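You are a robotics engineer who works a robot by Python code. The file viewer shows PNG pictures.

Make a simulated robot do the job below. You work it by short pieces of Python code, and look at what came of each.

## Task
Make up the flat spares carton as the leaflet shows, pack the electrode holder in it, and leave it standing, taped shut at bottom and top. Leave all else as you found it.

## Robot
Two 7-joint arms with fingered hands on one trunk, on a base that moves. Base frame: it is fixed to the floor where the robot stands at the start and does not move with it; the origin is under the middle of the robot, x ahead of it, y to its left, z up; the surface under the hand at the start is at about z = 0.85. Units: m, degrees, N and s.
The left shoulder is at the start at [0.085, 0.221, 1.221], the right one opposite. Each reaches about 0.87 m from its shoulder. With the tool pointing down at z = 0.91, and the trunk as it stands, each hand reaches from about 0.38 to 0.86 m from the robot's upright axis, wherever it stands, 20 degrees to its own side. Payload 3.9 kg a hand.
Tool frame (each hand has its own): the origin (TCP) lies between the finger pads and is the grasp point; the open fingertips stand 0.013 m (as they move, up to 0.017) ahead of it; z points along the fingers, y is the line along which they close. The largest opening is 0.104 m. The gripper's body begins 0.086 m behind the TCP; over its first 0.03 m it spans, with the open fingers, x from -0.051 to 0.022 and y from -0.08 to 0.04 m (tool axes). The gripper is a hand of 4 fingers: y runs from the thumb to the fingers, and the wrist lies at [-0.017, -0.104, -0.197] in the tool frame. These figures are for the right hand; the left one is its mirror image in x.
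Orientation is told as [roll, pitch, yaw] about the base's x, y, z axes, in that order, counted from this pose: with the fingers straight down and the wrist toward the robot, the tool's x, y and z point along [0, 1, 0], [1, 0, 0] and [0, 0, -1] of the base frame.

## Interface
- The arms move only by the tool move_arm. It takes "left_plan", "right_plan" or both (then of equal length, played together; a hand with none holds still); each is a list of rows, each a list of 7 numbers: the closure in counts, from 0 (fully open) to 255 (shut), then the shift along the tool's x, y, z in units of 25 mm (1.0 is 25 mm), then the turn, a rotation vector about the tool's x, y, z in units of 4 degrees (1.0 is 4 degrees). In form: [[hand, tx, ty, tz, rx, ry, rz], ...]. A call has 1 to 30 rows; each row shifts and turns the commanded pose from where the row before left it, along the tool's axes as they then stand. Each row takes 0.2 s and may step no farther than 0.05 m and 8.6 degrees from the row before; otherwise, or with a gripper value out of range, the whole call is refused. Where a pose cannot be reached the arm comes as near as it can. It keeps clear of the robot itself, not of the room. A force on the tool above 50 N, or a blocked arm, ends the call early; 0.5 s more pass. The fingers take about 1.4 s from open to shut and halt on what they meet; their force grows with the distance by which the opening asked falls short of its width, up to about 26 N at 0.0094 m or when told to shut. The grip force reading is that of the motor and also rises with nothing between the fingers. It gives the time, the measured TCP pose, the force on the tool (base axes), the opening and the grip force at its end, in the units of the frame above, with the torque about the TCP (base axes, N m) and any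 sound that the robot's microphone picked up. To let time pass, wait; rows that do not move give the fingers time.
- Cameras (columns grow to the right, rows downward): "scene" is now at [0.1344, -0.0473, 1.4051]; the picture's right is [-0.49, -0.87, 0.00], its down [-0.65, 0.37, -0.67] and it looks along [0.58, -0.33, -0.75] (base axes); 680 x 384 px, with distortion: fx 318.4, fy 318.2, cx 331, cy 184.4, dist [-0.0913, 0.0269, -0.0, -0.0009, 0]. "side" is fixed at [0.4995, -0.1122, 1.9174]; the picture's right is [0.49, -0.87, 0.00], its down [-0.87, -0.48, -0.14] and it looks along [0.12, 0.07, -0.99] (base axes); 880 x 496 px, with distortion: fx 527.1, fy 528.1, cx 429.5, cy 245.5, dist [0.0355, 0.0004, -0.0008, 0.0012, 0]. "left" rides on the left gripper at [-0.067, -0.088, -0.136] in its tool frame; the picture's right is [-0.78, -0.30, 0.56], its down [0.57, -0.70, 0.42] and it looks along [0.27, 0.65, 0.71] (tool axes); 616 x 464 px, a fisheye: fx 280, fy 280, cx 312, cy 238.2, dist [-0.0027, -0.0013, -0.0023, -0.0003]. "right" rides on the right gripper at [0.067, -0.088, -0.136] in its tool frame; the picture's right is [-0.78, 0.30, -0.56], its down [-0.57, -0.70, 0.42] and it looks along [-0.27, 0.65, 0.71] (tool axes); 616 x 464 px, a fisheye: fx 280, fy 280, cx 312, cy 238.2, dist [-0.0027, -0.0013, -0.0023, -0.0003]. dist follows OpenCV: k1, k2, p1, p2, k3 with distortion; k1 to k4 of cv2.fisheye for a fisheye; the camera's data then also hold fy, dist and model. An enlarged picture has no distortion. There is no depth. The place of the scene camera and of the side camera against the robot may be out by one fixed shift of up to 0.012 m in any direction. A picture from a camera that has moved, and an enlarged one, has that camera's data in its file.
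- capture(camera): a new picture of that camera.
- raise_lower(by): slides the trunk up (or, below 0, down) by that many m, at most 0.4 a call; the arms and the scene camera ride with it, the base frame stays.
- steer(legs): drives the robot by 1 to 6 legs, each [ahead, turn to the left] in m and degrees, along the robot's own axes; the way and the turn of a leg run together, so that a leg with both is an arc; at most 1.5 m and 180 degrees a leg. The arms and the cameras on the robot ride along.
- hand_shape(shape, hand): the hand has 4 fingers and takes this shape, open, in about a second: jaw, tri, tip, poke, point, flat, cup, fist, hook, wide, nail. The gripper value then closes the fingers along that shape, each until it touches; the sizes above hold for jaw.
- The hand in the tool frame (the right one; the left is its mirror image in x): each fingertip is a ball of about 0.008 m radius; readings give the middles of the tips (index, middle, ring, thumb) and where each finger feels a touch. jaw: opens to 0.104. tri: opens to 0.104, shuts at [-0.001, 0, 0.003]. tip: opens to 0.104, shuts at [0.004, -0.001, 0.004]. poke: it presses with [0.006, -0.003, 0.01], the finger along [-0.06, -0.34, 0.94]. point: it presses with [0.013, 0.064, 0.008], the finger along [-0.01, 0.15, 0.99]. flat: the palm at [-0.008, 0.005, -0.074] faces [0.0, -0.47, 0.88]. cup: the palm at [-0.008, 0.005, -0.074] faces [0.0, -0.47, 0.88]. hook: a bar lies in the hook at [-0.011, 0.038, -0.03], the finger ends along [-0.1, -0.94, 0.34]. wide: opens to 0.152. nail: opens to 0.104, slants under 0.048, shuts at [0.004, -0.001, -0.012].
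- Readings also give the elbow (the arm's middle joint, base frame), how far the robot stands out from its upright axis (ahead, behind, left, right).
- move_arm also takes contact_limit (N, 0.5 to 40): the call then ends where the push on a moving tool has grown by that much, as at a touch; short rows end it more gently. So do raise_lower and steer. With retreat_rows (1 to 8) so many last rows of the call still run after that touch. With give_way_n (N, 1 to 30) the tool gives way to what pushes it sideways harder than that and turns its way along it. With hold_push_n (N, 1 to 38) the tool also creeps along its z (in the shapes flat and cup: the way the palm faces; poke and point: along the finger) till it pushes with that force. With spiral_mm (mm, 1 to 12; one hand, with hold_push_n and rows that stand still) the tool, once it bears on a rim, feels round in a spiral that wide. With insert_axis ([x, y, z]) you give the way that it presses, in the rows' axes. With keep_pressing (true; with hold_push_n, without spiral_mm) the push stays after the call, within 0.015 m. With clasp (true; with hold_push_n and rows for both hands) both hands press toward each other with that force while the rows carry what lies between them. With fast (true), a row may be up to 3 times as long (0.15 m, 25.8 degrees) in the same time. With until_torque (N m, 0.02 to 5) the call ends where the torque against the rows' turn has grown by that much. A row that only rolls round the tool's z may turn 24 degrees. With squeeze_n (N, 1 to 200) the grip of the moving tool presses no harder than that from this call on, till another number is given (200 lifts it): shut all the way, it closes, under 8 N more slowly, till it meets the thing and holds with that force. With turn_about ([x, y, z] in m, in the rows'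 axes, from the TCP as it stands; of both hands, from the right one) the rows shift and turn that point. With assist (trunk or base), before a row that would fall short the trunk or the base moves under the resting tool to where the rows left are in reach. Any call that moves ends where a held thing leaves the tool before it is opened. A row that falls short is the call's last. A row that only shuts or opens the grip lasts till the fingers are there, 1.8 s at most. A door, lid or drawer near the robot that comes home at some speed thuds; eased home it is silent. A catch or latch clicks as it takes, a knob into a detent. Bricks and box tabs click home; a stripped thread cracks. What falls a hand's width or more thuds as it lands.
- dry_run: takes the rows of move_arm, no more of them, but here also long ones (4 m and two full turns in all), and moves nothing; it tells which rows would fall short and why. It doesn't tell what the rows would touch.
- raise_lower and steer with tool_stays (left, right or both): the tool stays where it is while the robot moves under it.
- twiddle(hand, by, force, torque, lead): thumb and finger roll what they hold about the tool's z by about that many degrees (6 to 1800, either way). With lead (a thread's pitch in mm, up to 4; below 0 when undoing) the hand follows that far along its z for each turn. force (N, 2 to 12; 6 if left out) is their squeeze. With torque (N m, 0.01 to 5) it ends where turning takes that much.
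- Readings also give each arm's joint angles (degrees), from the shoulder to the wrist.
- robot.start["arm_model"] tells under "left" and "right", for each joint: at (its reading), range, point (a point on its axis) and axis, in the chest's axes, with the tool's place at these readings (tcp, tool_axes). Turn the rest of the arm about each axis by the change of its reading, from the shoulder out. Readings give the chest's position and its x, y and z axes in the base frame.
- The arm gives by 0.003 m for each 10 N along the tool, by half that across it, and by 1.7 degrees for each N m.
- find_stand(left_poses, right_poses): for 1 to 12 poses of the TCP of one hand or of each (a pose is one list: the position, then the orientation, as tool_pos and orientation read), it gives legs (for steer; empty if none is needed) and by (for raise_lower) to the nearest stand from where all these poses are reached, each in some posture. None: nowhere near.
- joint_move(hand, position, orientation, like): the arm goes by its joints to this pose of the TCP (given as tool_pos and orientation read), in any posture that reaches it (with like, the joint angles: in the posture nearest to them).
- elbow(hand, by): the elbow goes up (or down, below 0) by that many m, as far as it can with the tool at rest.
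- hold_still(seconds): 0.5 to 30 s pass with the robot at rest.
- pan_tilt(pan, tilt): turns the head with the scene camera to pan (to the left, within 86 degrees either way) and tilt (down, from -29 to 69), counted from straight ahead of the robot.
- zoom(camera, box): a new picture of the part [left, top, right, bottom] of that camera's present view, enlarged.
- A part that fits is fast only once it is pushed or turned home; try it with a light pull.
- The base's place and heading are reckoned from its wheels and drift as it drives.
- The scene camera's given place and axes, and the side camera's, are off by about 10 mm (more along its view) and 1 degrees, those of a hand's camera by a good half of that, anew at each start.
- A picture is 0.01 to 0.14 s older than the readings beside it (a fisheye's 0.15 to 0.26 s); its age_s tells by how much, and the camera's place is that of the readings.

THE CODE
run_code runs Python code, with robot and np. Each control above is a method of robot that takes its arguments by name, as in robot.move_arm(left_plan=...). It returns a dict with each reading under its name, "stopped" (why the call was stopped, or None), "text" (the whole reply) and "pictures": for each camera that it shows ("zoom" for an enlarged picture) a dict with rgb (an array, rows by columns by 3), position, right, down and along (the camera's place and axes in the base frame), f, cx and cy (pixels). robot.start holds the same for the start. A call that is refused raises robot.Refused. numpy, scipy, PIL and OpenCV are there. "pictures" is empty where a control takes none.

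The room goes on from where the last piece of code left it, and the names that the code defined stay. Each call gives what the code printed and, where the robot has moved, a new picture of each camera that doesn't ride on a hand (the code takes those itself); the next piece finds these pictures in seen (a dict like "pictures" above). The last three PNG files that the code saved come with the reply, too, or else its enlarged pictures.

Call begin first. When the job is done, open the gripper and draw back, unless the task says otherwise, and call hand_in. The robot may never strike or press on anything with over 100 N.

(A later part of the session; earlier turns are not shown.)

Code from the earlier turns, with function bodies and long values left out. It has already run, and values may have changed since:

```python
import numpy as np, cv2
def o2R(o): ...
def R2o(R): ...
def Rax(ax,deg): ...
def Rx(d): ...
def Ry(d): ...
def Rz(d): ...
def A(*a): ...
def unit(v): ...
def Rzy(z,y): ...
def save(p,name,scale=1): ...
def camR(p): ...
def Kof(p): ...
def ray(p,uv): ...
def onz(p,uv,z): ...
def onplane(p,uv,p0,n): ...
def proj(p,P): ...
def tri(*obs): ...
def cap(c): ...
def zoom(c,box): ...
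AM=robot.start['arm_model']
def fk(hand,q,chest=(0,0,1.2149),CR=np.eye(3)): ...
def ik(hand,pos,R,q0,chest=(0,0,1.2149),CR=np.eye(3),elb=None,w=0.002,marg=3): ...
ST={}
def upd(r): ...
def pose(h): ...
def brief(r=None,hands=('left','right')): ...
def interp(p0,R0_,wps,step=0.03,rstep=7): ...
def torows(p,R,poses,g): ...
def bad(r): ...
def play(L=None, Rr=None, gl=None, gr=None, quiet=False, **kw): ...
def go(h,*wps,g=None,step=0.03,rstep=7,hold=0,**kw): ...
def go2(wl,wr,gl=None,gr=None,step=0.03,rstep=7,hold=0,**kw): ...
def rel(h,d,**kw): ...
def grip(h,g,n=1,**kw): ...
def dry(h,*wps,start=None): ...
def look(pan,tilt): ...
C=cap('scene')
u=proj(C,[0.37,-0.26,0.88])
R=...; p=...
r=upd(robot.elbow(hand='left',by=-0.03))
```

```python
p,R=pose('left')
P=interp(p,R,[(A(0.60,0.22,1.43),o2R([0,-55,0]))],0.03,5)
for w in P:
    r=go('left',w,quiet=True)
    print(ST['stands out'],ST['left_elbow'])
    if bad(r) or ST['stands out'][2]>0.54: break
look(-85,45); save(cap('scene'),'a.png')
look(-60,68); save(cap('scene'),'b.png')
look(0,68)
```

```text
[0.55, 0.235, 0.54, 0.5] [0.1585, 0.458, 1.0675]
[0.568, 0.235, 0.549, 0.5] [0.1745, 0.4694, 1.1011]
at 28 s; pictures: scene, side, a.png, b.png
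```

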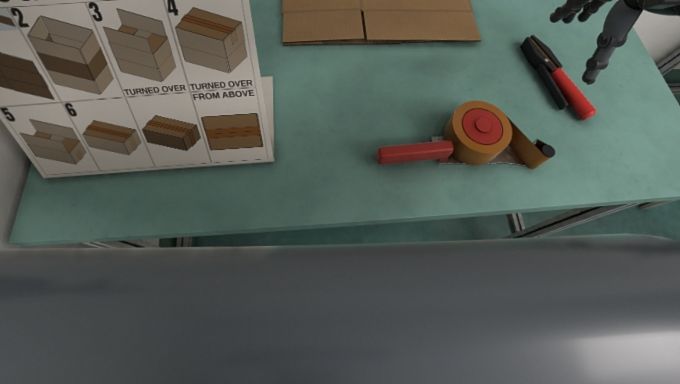

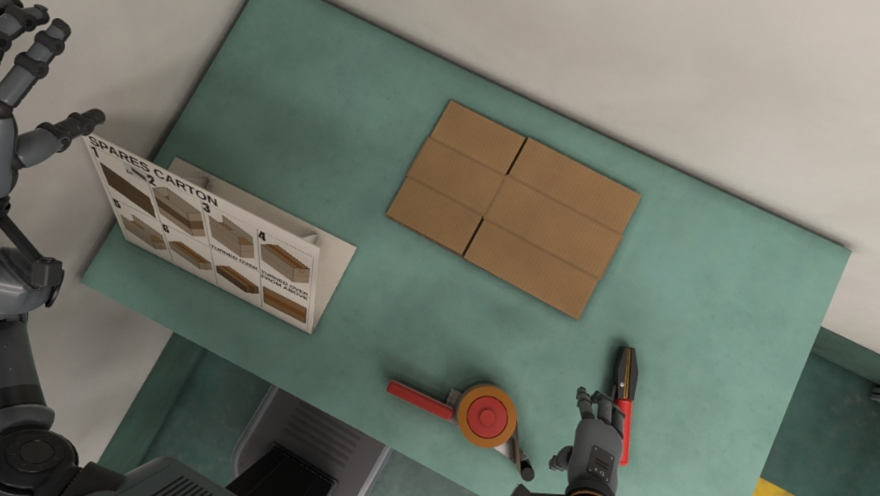

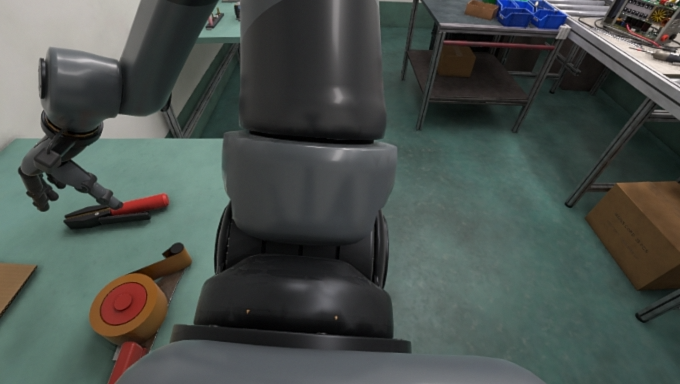

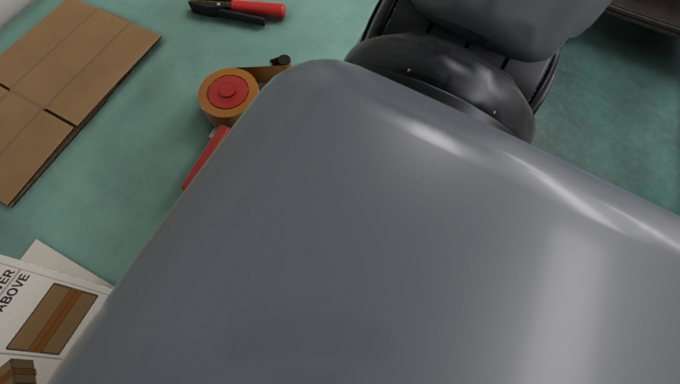

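```python
r=upd(robot.elbow(hand='left',by=-0.08)); brief(r,['left']); print(ST['stands out'])
look(-85,45); Cb=cap('scene')
print(onz(Cb,[(570,205),(590,218),(640,290),(640,320),(515,131),(418,129)],0))
look(-86,62); save(cap('scene'),'a.png')
look(86,55); save(cap('scene'),'b.png')
look(-10,50)
```

```text
t=28.9 stopped=None
 left p=[0.5305, 0.309, 1.4048] o=[-1.4, -66.0, 1.7] F=[0.3, -0.3, -0.4] T=[0.04, 0.0, -0.02] gap=0.1037 gf=0.0 q=[38.8, 26.4, 17.0, 139.1, 15.1, -77.5, 14.3] elb=[0.2826, 0.3378, 1.0403]
  | left hand out of reach, approached as far as the arm can: row 1
  | stops so far: 2
[0.569, 0.235, 0.401, 0.501]
[[-1.3045 -1.4469  0.    ]
 [-1.3851 -1.3497 -0.    ]
 [-1.4188 -0.8915  0.    ]
 [-1.3268 -0.7372  0.    ]
 [-1.2068 -2.2102  0.    ]
 [-0.4365 -2.1549  0.    ]]
at 37 s; pictures: scene, side, a.png, b.png
```

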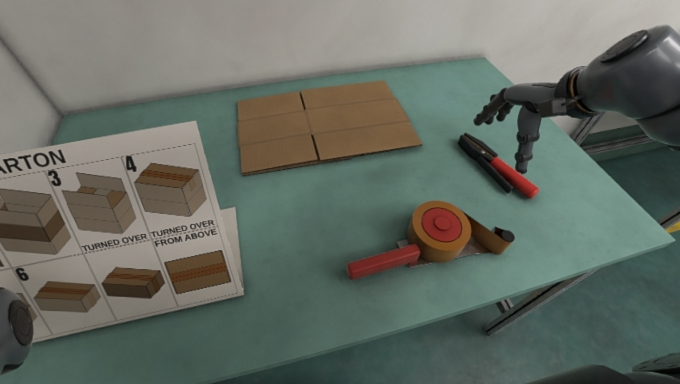

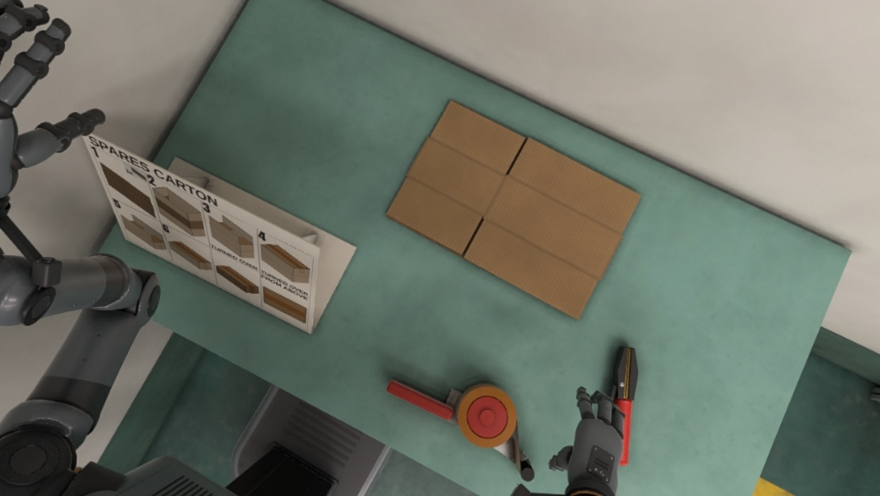

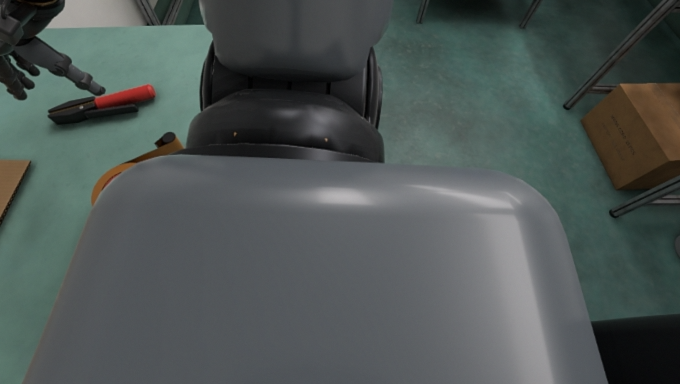

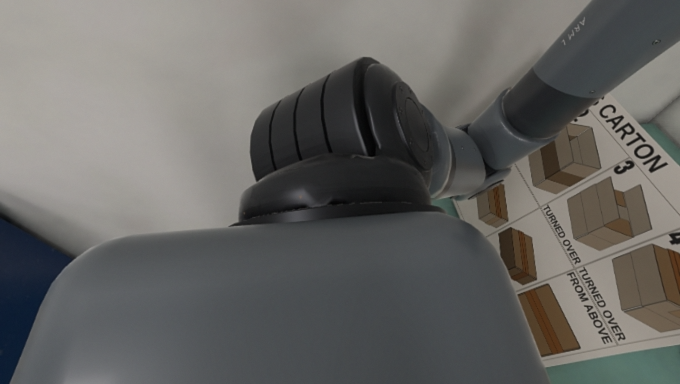

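```python
look(86,69); Ca=cap('scene'); save(Ca,'a.png')
look(86,42); Cb=cap('scene'); save(Cb,'b.png')
save(cap('right'),'c.png')
print(Ca['position'],Cb['position'])
print(ray(Ca,[(0,100),(0,200),(0,380)]))
look(-10,50)
```

```text
[0.0551 0.0653 1.3754] [0.0579 0.1034 1.4159]
[[-0.7003  0.4634 -0.543 ]
 [-0.7273  0.2619 -0.6344]
 [-0.6928 -0.1071 -0.7131]]
at 43 s; pictures: scene, side, a.png, b.png, c.png
```

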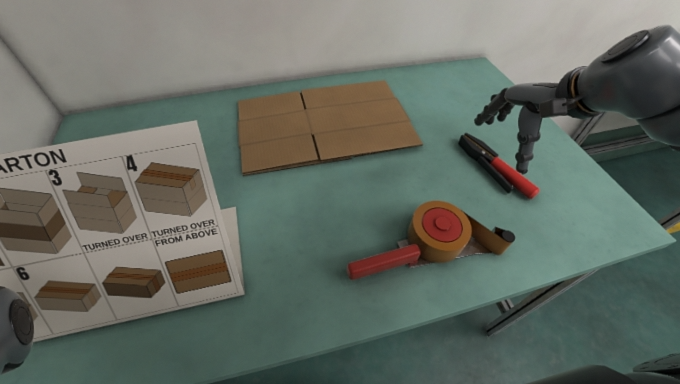

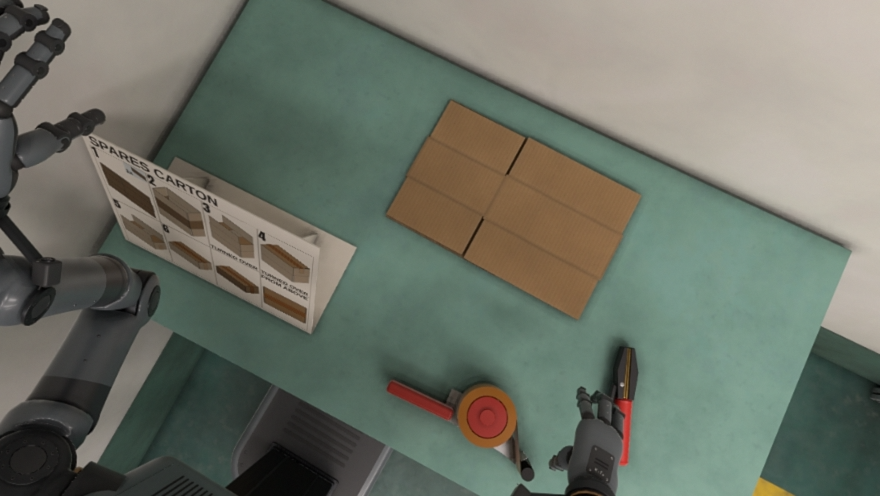

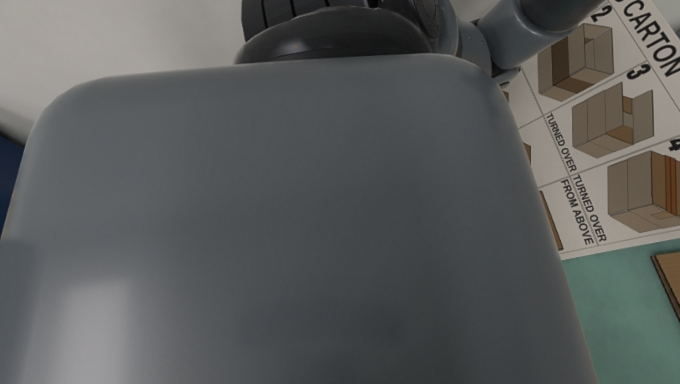

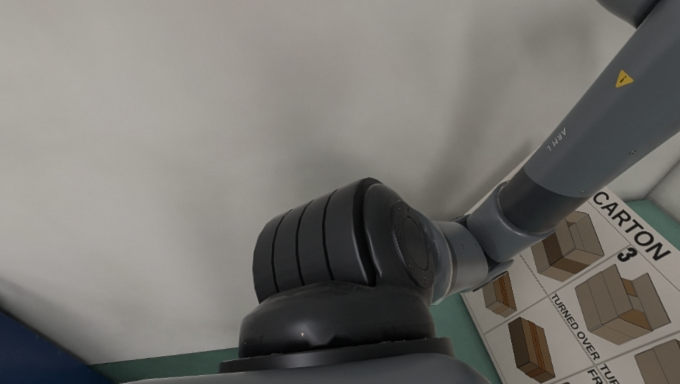

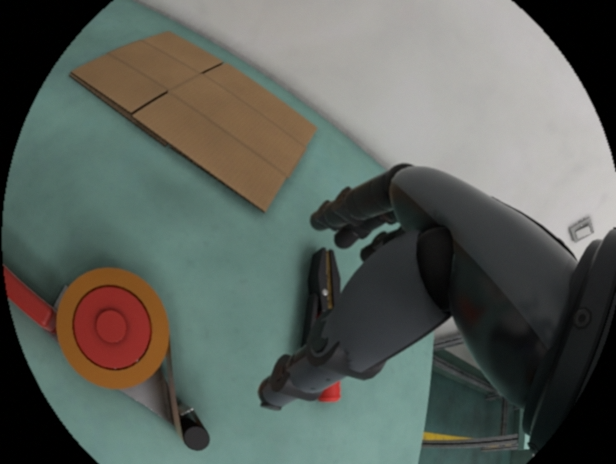

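```python
print(onplane(Cb,[(0,310),(45,338),(90,364),(230,348)],[0,0.555,0],[0,1,0]))
print(onz(Cb,[(90,364),(118,383)],0.0))
print(onz(Cb,[(90,364),(118,383)],0.1))
```

```text
[[-0.8491  0.555   0.5916]
 [-0.844   0.555   0.3959]
 [-0.825   0.555   0.1522]
 [-0.2684  0.555   0.2505]]
[[-0.9313  0.6094  0.    ]
 [-0.7796  0.5304  0.    ]]
[[-0.8615  0.5736  0.1   ]
 [-0.7205  0.5002  0.1   ]]
at 43 s; pictures: none, as the robot has not moved
```

```python
S0=cap('side'); save(S0,'side0.png')
r=upd(robot.raise_lower(by=0.2)); brief(r)
r=upd(robot.steer(legs=[[-0.35,0]])); brief(r,[]); print(ST['robot x, y, heading'])
if not bad(r):
    r=upd(robot.steer(legs=[[0,-55],[0.40,0],[0,55]])); brief(r); print(ST['robot x, y, heading'])
look(0,50)
import os; os.remove('side0.png')
```

```text
t=45.8 stopped=None
 left p=[0.5298, 0.3089, 1.6043] o=[-1.5, -66.0, 1.9] F=[-0.5, -0.4, -0.3] T=[-0.02, 0.0, -0.02] gap=0.1037 gf=0.0 q=[38.9, 26.0, 16.9, 139.2, 14.8, -77.6, 14.0] elb=[0.2852, 0.3323, 1.2377]
 right p=[0.4571, -0.3976, 1.2348] o=[-0.1, 0.0, -0.2] F=[0.9, -0.4, 0.3] T=[-0.01, -0.02, -0.02] gap=0.1036 gf=0.0 q=[4.3, 146.4, -41.7, 128.2, 3.8, 5.6, 125.7] elb=[0.079, -0.3972, 1.6456]
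  | stops so far: 2
t=47.9 stopped=None
  | stops so far: 2
[-0.3518, -0.0016, 0.1]
t=54.6 stopped=stopped in leg 1: the robot was blocked (the scanner: something stands in the base's way); the commanded pose is now the measured one
 left p=[0.2412, -0.1633, 1.6039] o=[-1.4, -66.0, -43.4] F=[0.7, -0.5, -0.3] T=[0.0, 0.0, -0.01] gap=0.1037 gf=0.0 q=[38.9, 26.1, 17.0, 139.2, 14.9, -77.6, 14.0] elb=[0.0879, 0.0261, 1.2414]
 right p=[-0.3108, -0.6082, 1.2341] o=[0.0, 0.1, -45.5] F=[-0.6, 0.3, -0.5] T=[0.0, 0.0, 0.02] gap=0.1035 gf=0.2 q=[4.3, 146.5, -41.7, 128.3, 3.9, 5.6, 125.7] elb=[-0.577, -0.3388, 1.6463]
  | stops so far: 3
  | stopped in leg 1: the robot was blocked (the scanner: something stands in the base's way); the commanded pose is now the measured one
[-0.35, -0.0052, -45.4]
at 56 s; pictures: scene, side
```

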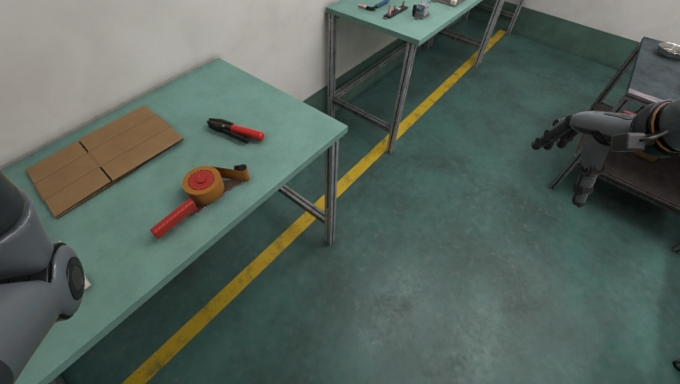

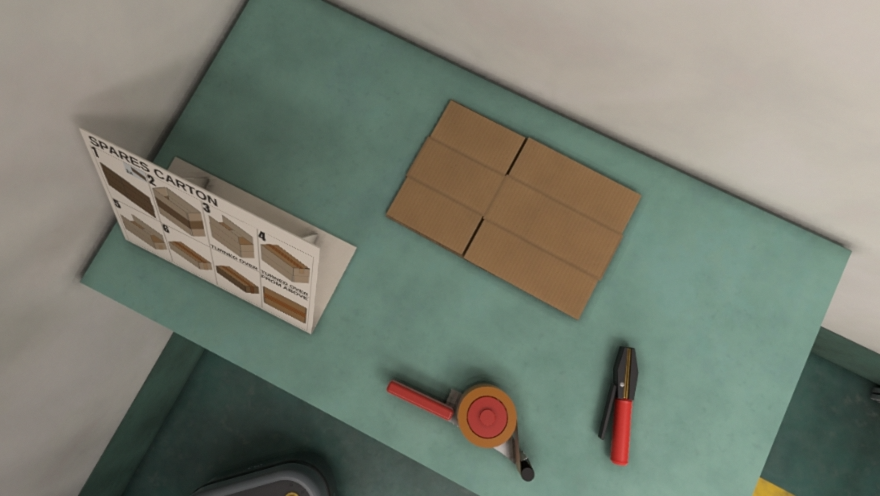

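```python
S=seen['side']
for z in (0.2,0.3,0.4): print(onz(S,[(200,490),(290,464),(320,475),(332,495)],z))
print(onz(seen['scene'],[(330,245),(390,152),(57,380)],0))
look(-86,50); Ca=cap('scene'); save(Ca,'a.png')
look(86,50); Cb=cap('scene'); save(Cb,'b.png')
look(0,69)
print(ST['stands out'])
```

```text
[[-0.2898  0.2523  0.2   ]
 [-0.095   0.0512  0.2   ]
 [-0.078  -0.0464  0.2   ]
 [-0.1096 -0.1081  0.2   ]]
[[-0.2438  0.2311  0.3   ]
 [-0.0604  0.0417  0.3   ]
 [-0.0443 -0.0502  0.3   ]
 [-0.0742 -0.1084  0.3   ]]
[[-0.1979  0.2098  0.4   ]
 [-0.0258  0.0321  0.4   ]
 [-0.0107 -0.054   0.4   ]
 [-0.0387 -0.1086  0.4   ]]
[[ 0.3799 -0.7411  0.    ]
 [ 0.5992 -1.5819  0.    ]
 [ 0.7674  0.6342 -0.    ]]
[0.568, 0.235, 0.399, 0.501]
at 63 s; pictures: scene, side, a.png, b.png
```

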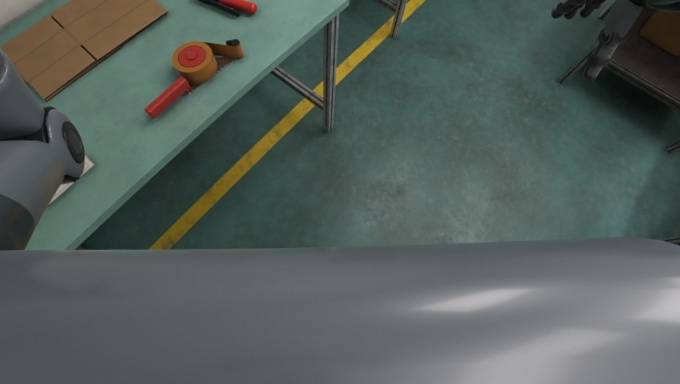

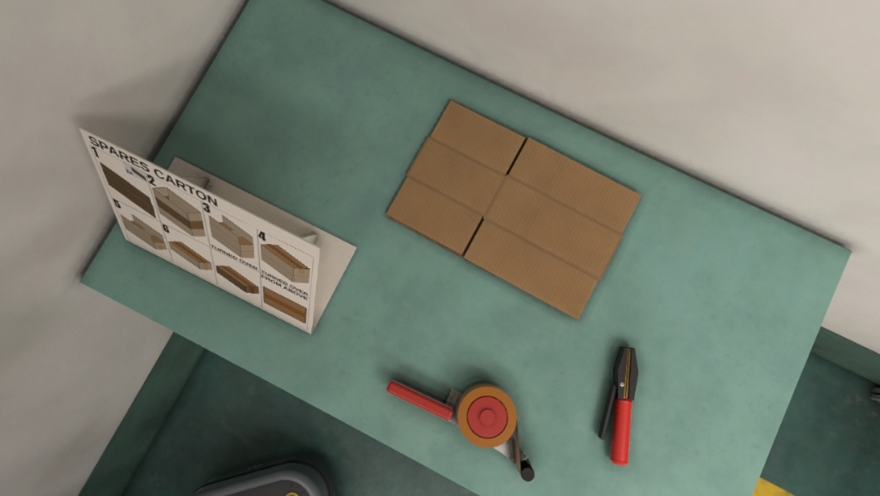

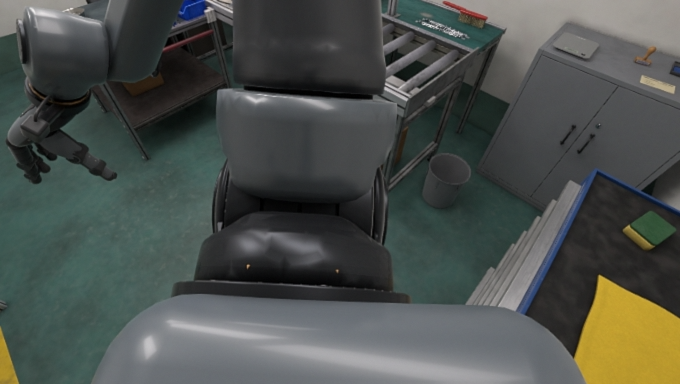

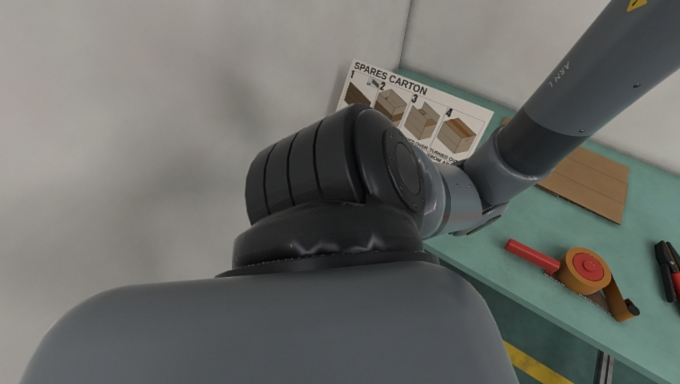

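```python
r=upd(robot.steer(legs=[[0.44,0]])); brief(r,[]); print(ST['robot x, y, heading'])
if not bad(r):
    r=upd(robot.steer(legs=[[0,-ST['robot x, y, heading'][2]]])); brief(r); print(ST['robot x, y, heading'])
look(0,55)
```

```text
t=65.6 stopped=None
  | stops so far: 3
[-0.0524, -0.3086, -45.4]
t=68.5 stopped=None
 left p=[0.4823, -0.0071, 1.6041] o=[-1.6, -65.9, 1.3] F=[0.8, -0.5, -0.5] T=[-0.02, 0.03, 0.01] gap=0.1037 gf=0.2 q=[38.9, 26.1, 17.0, 139.3, 14.9, -77.7, 14.0] elb=[0.2373, 0.0194, 1.2426]
 right p=[0.4013, -0.7135, 1.2345] o=[0.0, 0.2, -0.9] F=[-0.8, -0.5, -0.1] T=[0.01, 0.0, 0.01] gap=0.1035 gf=0.0 q=[4.5, 146.6, -41.9, 128.4, 4.0, 5.6, 125.6] elb=[0.0244, -0.7125, 1.6442]
  | stops so far: 3
[-0.0527, -0.3163, -0.9]
at 70 s; pictures: scene, side
```

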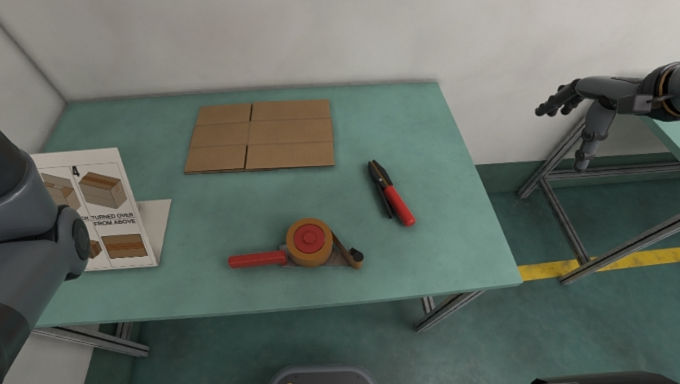

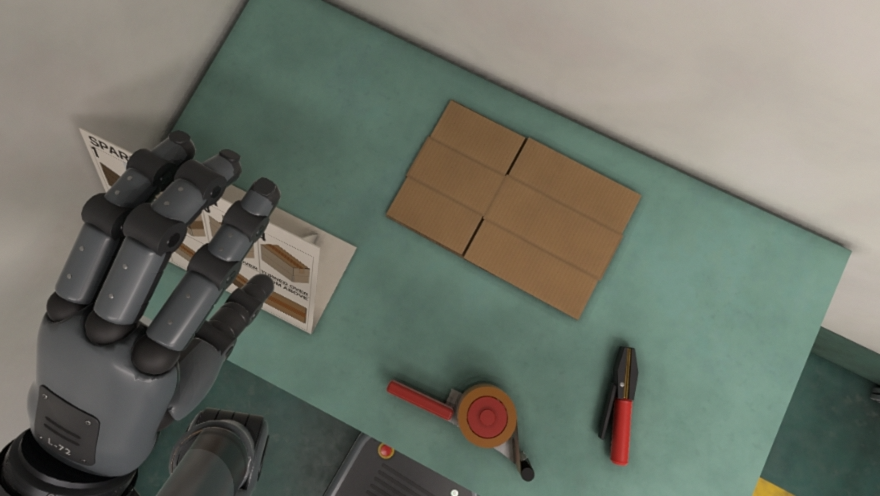

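```python
r=upd(robot.steer(legs=[[0.05,0.9]])); print(ST['robot x, y, heading'])
dry('left',(A(0.62,-0.05,1.32),o2R([0,-30,0])))
r=go('left',(A(0.62,-0.05,1.32),o2R([0,-30,0])))
CAMR=A(0.067,-0.088,-0.136); CAML=A(-0.067,-0.088,-0.136)
dry('right',(A(0.47,-0.45,1.08),o2R([0,0,0])))
r=go('right',(A(0.47,-0.45,1.08),o2R([0,0,0])))
save(cap('right'),'a.png')
```

```text
[-0.0016, -0.3141, 0.3]
5 rows: every row is in reach
left fingertips at the last pose, as now bent (base frame): [[0.664, -0.062, 1.35], [0.665, -0.039, 1.35], [0.663, -0.015, 1.353], [0.56, -0.05, 1.292]]
t=74.3 stopped=None
 left p=[0.6117, -0.0458, 1.324] o=[0.1, -30.4, 0.0] F=[-0.3, -0.2, -1.0] T=[-0.01, 0.0, 0.0] gap=0.1037 gf=0.0 q=[20.3, 18.6, -0.4, 127.0, 7.3, -78.9, 15.8] elb=[0.2042, -0.0054, 1.171]
  | left joints allow a turn about the tool's z of: [230.0, -110.0]
  | stops so far: 3
5 rows: right hand would fall short: row 5 (row 5: joint 1, 2 at its end (1 is at the shoulder); short by 0.039 m and 0.0 degrees; another posture of the arm reaches the last pose; with assist the robot looks for a place from which the rows are in reach)
right fingertips at the last pose, as now bent (base frame): [[0.53, -0.438, 1.078], [0.531, -0.461, 1.077], [0.531, -0.485, 1.081], [0.411, -0.45, 1.08]]
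t=76.6 stopped=None
 right p=[0.4704, -0.4818, 1.1011] o=[-0.1, 0.0, 0.0] F=[0.2, 0.4, -0.5] T=[-0.03, 0.0, -0.03] gap=0.1035 gf=0.1 q=[-66.2, 146.8, 34.9, 131.8, 22.9, -42.6, 121.7] elb=[0.2416, -0.7154, 1.5399]
  | right hand out of reach, approached as far as the arm can: row 9 (row 9: joint 1, 2 at its end (1 is at the shoulder); short by 0.009 m and 0.0 degrees)
  | right joints allow a turn about the tool's z of: [0.0, -40.0]
  | stops so far: 3
at 77 s; pictures: scene, side, a.png
```

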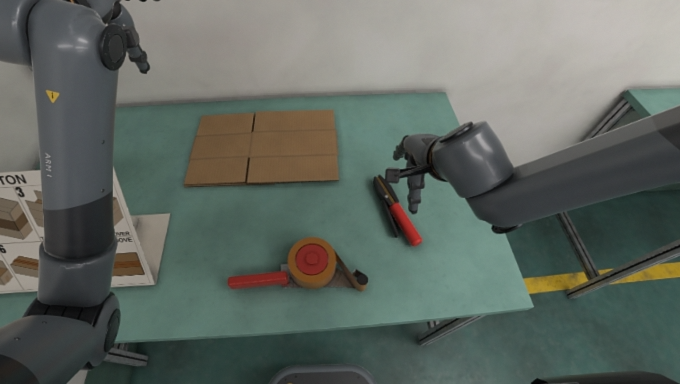

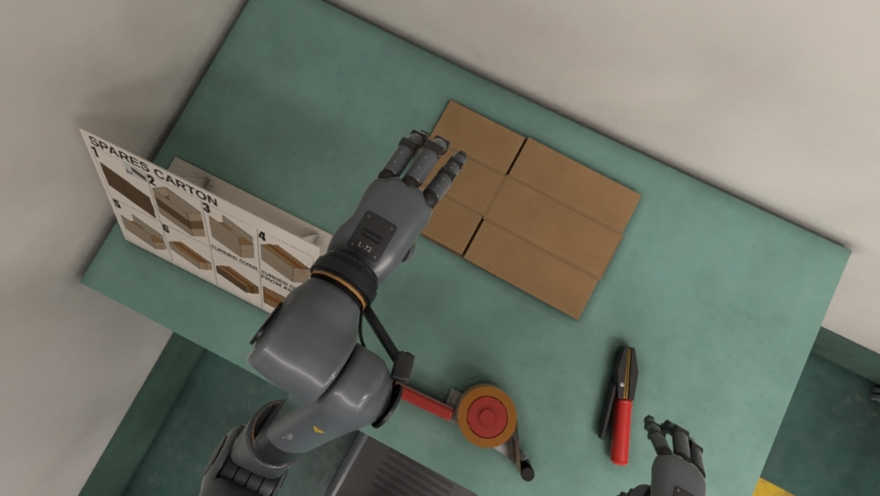

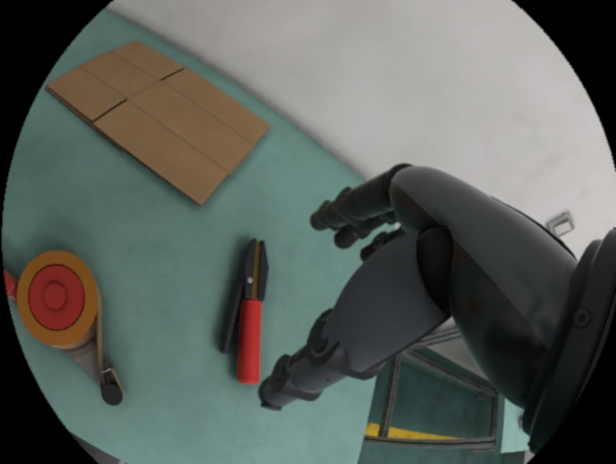

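```python
def chest(): return np.array(ST['chest position']),np.array(ST['chest axes']).T
print(chest(), fk('left',ST['left_joint angles'],*chest())[0], fk('right',ST['right_joint angles'],*chest())[0])
def iks(h,p,R,n=12,seed=0,show=True,ch=None):
    rng=np.random.default_rng(seed); rg=np.array(AM[h]['range']); out=[]
    c=ch or chest()
    for i in range(n):
        q0=A(20,30,0,100,0,-50,0)+rng.normal(size=7)*A(25,25,40,20,60,45,70)*(i>0)
        q,ep,eo,pts=ik(h,np.array(p,float),R,q0,*c,w=0.01)
        if ep<0.002 and eo<1: out.append((np.min(np.minimum(q-rg[:,0],rg[:,1]-q)),q,pts[3]))
    out.sort(key=lambda t:-t[0])
    if show:
        for m,q,e in out[:5]: print('  marg %.0f'%m,q.round(0),'elb',e.round(2))
    return out
o=iks('right',[0.58,-0.60,1.25],o2R([0,-20,0]))
```

```text
(array([ 0.0007, -0.3118,  1.4138]), array([[ 1.    , -0.0019,  0.0002],
       [ 0.0019,  1.    , -0.0003],
       [-0.0002,  0.0003,  1.    ]])) [ 0.6097 -0.0482  1.3243] [ 0.4704 -0.4828  1.1013]
  marg 17 [ 16.   5.   7. 127.   5. -86.   1.] elb [ 0.18 -0.56  1.15]
  marg 16 [ 13.  19.   2. 128.  12. -82.  13.] elb [ 0.17 -0.62  1.15]
  marg 16 [ 12.  19.   2. 128.  12. -82.  13.] elb [ 0.17 -0.63  1.15]
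  marg 15 [ 10.  31.  -2. 129.  17. -78.  23.] elb [ 0.15 -0.68  1.18]
  marg 15 [  9.  38.  -4. 129.  20. -76.  28.] elb [ 0.15 -0.71  1.19]
at 77 s; pictures: none, as the robot has not moved
```

```python
def jm(h,p,R,like=None):
    kw={} if like is None else {'like':[float(x) for x in like]}
    r=upd(robot.joint_move(hand=h,position=[float(x) for x in p],orientation=[float(x) for x in R2o(R)],**kw)); brief(r,[h]); return r
r=go('right',(A(0.5,-0.62,1.22),o2R([0,0,0])))
r=jm('right',[0.6,-0.62,1.25],o2R([0,-20,0]),[10,31,-2,129,17,-78,23])
print(robot.dry_run(left_plan=[[0,0,0,0,0,0,0]])['text'])
print(robot.dry_run(left_plan=[[0,0,0,0,0,0,0]]).keys())
```

```text
t=78.5 stopped=None
 right p=[0.4981, -0.6232, 1.2191] o=[0.1, -0.1, 0.1] F=[0.4, 0.1, -0.2] T=[0.02, 0.0, -0.02] gap=0.1035 gf=0.1 q=[-30.0, 110.2, 18.4, 134.8, 60.8, -44.7, 63.6] elb=[0.0961, -0.8078, 1.5108]
  | right joints allow a turn about the tool's z of: [100.0, -40.0]
  | stops so far: 3
t=80.7 stopped=None
 right p=[0.599, -0.6196, 1.2508] o=[-0.2, -20.0, 0.1] F=[-0.4, 0.2, 0.1] T=[-0.01, 0.02, 0.0] gap=0.1035 gf=0.1 q=[9.7, 59.5, -9.3, 125.3, 28.9, -63.3, 42.5] elb=[0.1377, -0.7793, 1.2708]
  | stops so far: 3
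every row is in reach
left fingertips at the last pose, as now bent (base frame): [[0.664, -0.062, 1.35], [0.665, -0.039, 1.35], [0.663, -0.015, 1.354], [0.56, -0.05, 1.292]]
dict_keys(['stopped', 'text', 'every row is in reach', 'left fingertips at the last pose, as now bent (base frame)', 'pictures'])
at 81 s; pictures: scene, side
```

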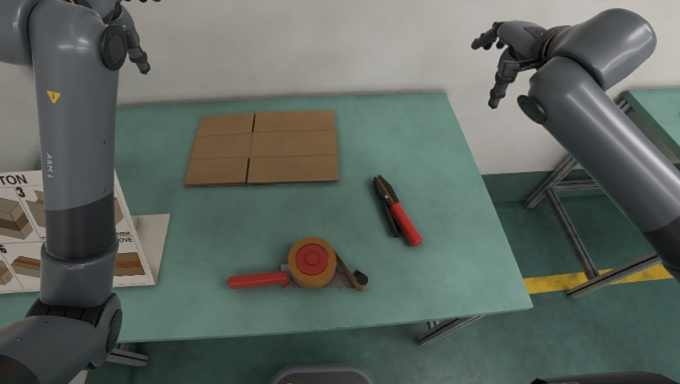

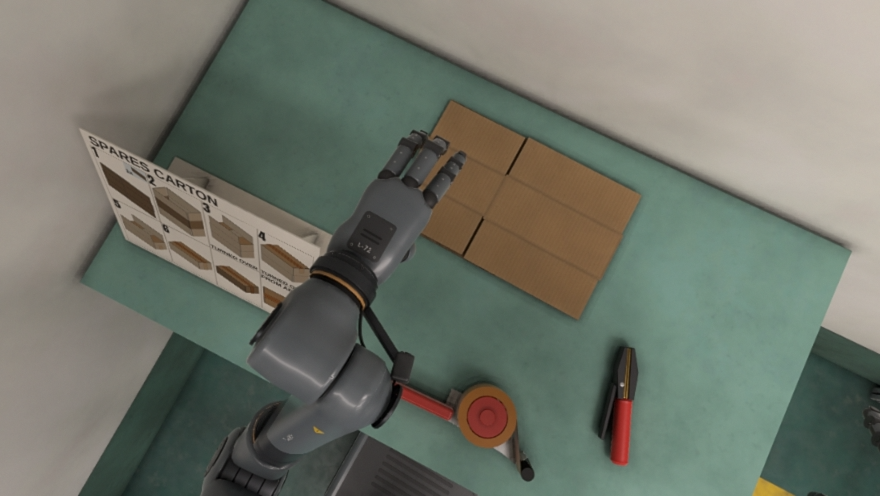

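```python
VIEWS=[]
def view(c):
    p=cap(c); p['cam']=c
    if c in('left','right'): p['tool']=pose(c)
    return p
def zat(c,P,half,name=None,p=None):
    p=p or cap(c); u=proj(p,P); h,w=p['rgb'].shape[:2]; hy=half*h/w
    b=[max(0,u[0]-half),max(0,u[1]-hy),min(w,u[0]+half),min(h,u[1]+hy)]
    z=zoom(c,b); z['cam']=c
    if c in('left','right'): z['tool']=pose(c)
    if name: save(z,name)
    return z
dry('right',(A(0.5,-0.5,1.1),o2R([0,0,0])),(A(0.448,-0.45,0.99),o2R([0,0,0])))
r=go('right',(A(0.5,-0.5,1.1),o2R([0,0,0])),(A(0.448,-0.45,0.99),o2R([0,0,0])))
robot.hold_still(seconds=0.5)
V=view('right'); VIEWS.append(V); save(V,'a.png')
Z1=zat('right',[0.365,-0.36,0.89],90,'b.png')
print({k:v for k,v in Z1.items() if k!='rgb'})
```

```text
7 rows: every row is in reach
right fingertips at the last pose, as now bent (base frame): [[0.508, -0.437, 0.987], [0.509, -0.46, 0.986], [0.509, -0.484, 0.99], [0.389, -0.449, 0.989]]
t=83.8 stopped=None
 right p=[0.4468, -0.448, 0.9879] o=[0.2, -0.1, -0.3] F=[0.0, -0.4, 0.2] T=[0.03, 0.04, -0.02] gap=0.1035 gf=0.1 q=[0.8, 41.6, -47.8, 122.0, -4.9, -69.5, 62.0] elb=[0.0949, -0.7072, 1.1835]
  | right joints allow a turn about the tool's z of: [80.0, -260.0]
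  | stops so far: 3
{'position': array([ 0.3588, -0.3799,  1.1263]), 'right': array([ 0.2936, -0.7784,  0.555 ]), 'down': array([-0.7031, -0.5691, -0.4263]), 'along': array([ 0.6476, -0.2651, -0.7144]), 'f': 310.6, 'cx': 666.0, 'cy': -50.3, 'age_s': 0.23, 'cam': 'right', 'tool': (array([ 0.4468, -0.448 ,  0.9879]), array([[ 0.0052,  1.    ,  0.0018],
       [ 1.    , -0.0052,  0.0035],
       [ 0.0035,  0.0017, -1.    ]]))}
at 84 s; pictures: scene, side, a.png, b.png
```

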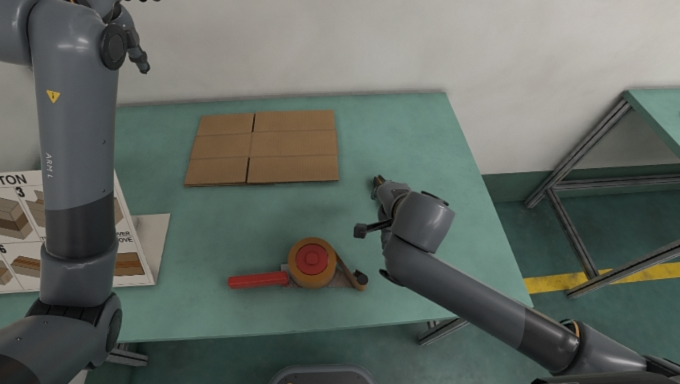

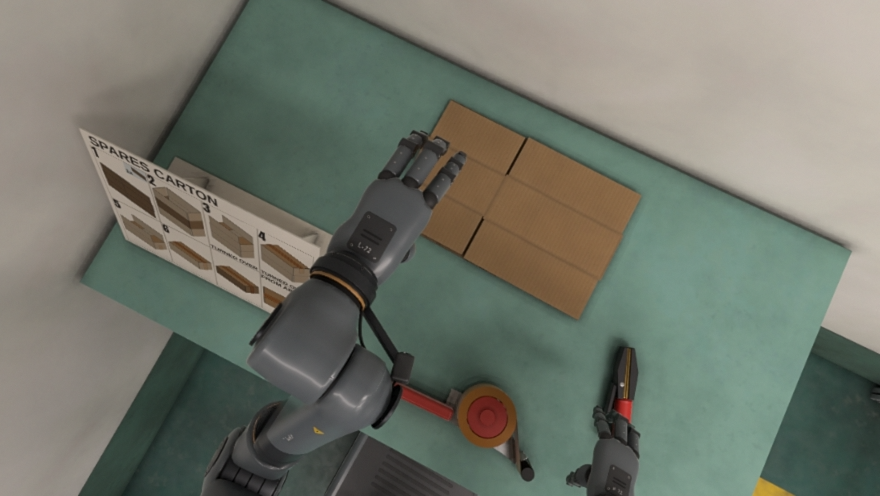

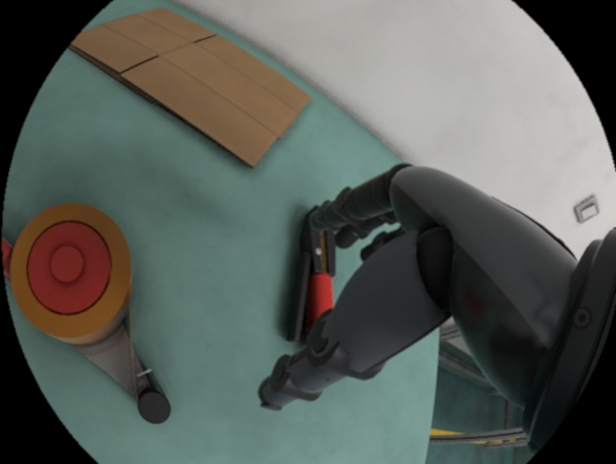

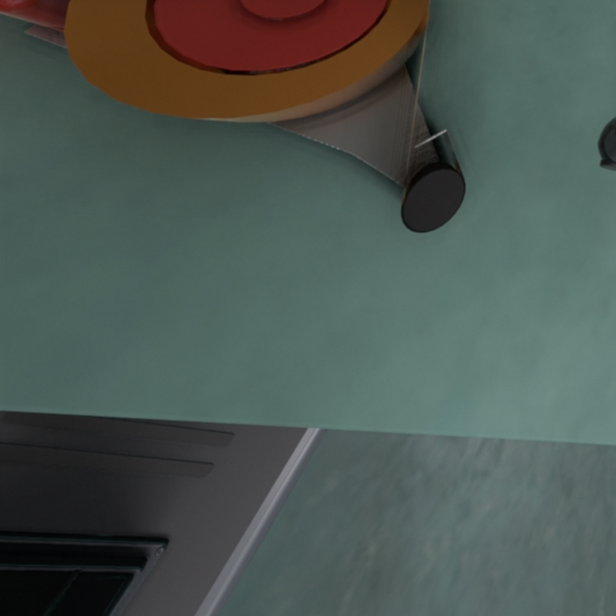

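```python
def ortho(p,o,u,v,ur,vr,res=0.0005,grid=0.02,name=None,marks=()):
    # picture: columns = u from ur[0] to ur[1]; rows = v from vr[1] (top) to vr[0]
    us=np.arange(ur[0],ur[1],res*np.sign(ur[1]-ur[0])); vs=np.arange(vr[1],vr[0],-res*np.sign(vr[1]-vr[0]))
    U,Vv=np.meshgrid(us,vs); P=np.array(o,float)+U[...,None]*np.array(u,float)+Vv[...,None]*np.array(v,float)
    uv=proj(p,P.reshape(-1,3)).reshape(U.shape+(2,)).astype(np.float32)
    im=cv2.remap(p['rgb'],uv[...,0],uv[...,1],cv2.INTER_CUBIC)
    im=np.clip(255*(im/255.)**0.75,0,255).astype(np.uint8).copy()
    if grid:
        ov=im.copy()
        for k in range(int(np.ceil(min(ur)/grid)),int(np.floor(max(ur)/grid))+1):
            c=int(round(abs(k*grid-ur[0])/res)); cv2.line(ov,(c,0),(c,im.shape[0]),(255,255,255),1)
            cv2.putText(im,'%d'%round(k*grid*1000),(c+1,10),0,0.33,(255,255,0),1);cv2.putText(ov,'%d'%round(k*grid*1000),(c+1,10),0,0.33,(255,255,0),1)
        for k in range(int(np.ceil(min(vr)/grid)),int(np.floor(max(vr)/grid))+1):
            c=int(round(abs(k*grid-vr[1])/res)); cv2.line(ov,(0,c),(im.shape[1],c),(255,255,255),1)
            cv2.putText(im,'%d'%round(k*grid*1000),(1,c-1),0,0.33,(255,255,0),1);cv2.putText(ov,'%d'%round(k*grid*1000),(1,c-1),0,0.33,(255,255,0),1)
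        im=cv2.addWeighted(im,0.8,ov,0.2,0)
    if name: save(im,name)
    return im
def top(p,z,xr,yr,res=0.0005,grid=0.02,name=None):
    return ortho(p,[0,0,z],[0,1,0],[1,0,0],(max(yr),min(yr)),(min(xr),max(xr)),res,grid,name)
top(V,0.905,(0.30,0.48),(-0.43,-0.2),0.00025,0.02,'a.png')
top(Z1,0.905,(0.31,0.41),(-0.43,-0.31),0.00015,0.01,'b.png')
Zs=zat('scene',[0.37,-0.27,0.88],85)
top(Zs,0.905,(0.28,0.48),(-0.45,-0.08),0.0004,0.02,'c.png')
```

```text
at 84 s; pictures: a.png, b.png, c.png
```

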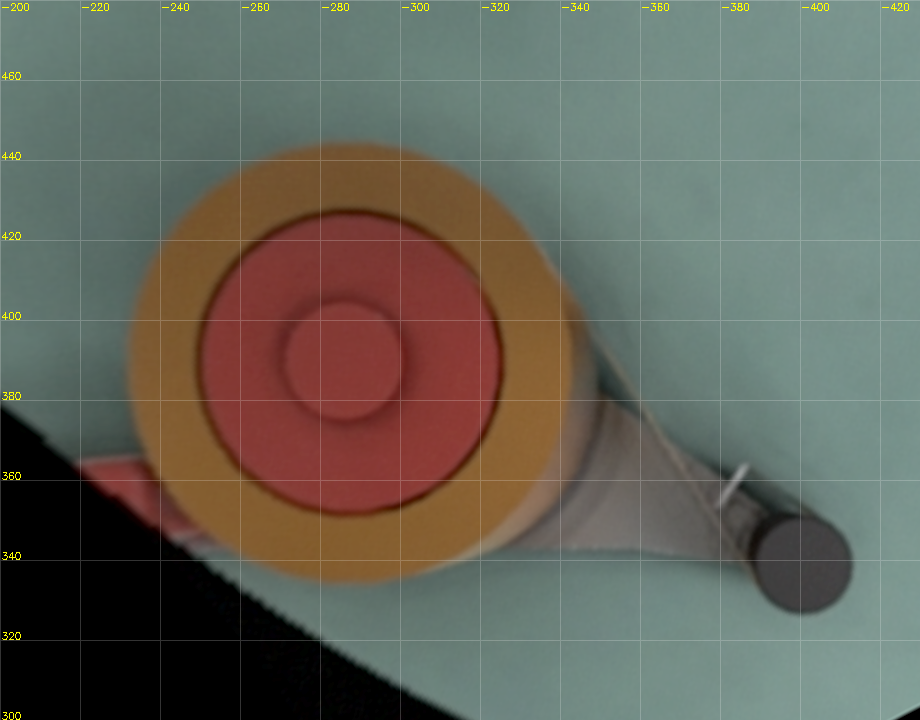

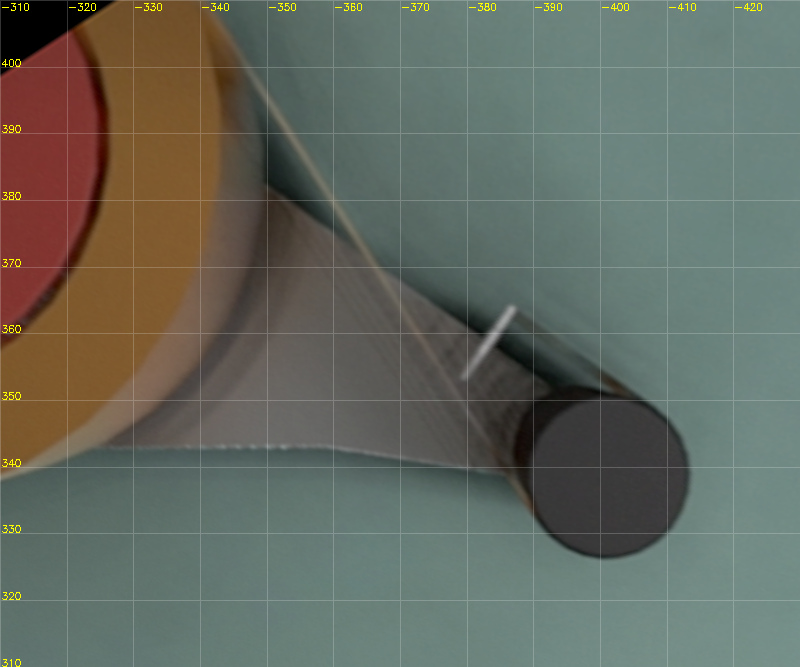

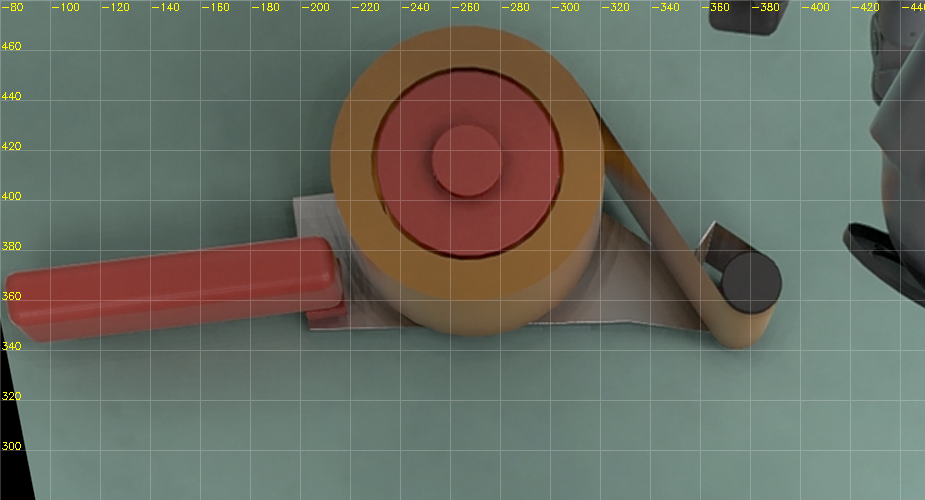

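```python
for tgt,o in [([0.55,-0.42,1.06],[0,0,0]),([0.70,-0.38,1.02],[0,0,10]),([0.68,-0.42,0.98],[0,-10,50]),([0.66,-0.3,1.02],[0,10,-20]),([0.6,-0.3,0.98],[0,-25,25])]:
    r=go('right',(A(*tgt),o2R(o)),quiet=True); upd(robot.hold_still(seconds=0.5)); print(ST['right_tool_pos'],ST['right_elbow'])
    VIEWS.append(view('right'))
    if bad(r): break
def mosaic(ims,name,cols=2):
    ims=[i['rgb'] if isinstance(i,dict) else i for i in ims]
    H=max(i.shape[0] for i in ims); W=max(i.shape[1] for i in ims); rows=(len(ims)+cols-1)//cols
    M=np.zeros((H*rows,W*cols,3),np.uint8)
    for k,i in enumerate(ims): M[k//cols*H:k//cols*H+i.shape[0],k%cols*W:k%cols*W+i.shape[1]]=i
    save(M,name)
mosaic(VIEWS[1:],'a.png',3)
r=go('right',(A(0.6,-0.62,1.15),o2R([0,-20,0])))
```

```text
[0.5504, -0.4201, 1.0606] [0.1981, -0.6725, 1.1878]
[0.7, -0.3799, 1.0216] [0.2988, -0.5908, 1.2339]
[0.681, -0.4217, 0.9795] [0.2899, -0.656, 1.2513]
[0.6593, -0.2988, 1.0199] [0.3109, -0.5025, 1.2414]
[0.6013, -0.3008, 0.9798] [0.2101, -0.6323, 1.1751]
t=99.7 stopped=None
 right p=[0.6, -0.6195, 1.1489] o=[-0.1, -20.3, 0.1] F=[-0.5, 0.7, 0.9] T=[0.01, 0.01, -0.01] gap=0.1035 gf=0.0 q=[13.0, 77.4, -36.8, 118.4, 10.8, -40.9, 73.6] elb=[0.137, -0.809, 1.3464]
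  | right joints allow a turn about the tool's z of: [120.0, -40.0]
  | stops so far: 3
at 100 s; pictures: scene, side, a.png
```

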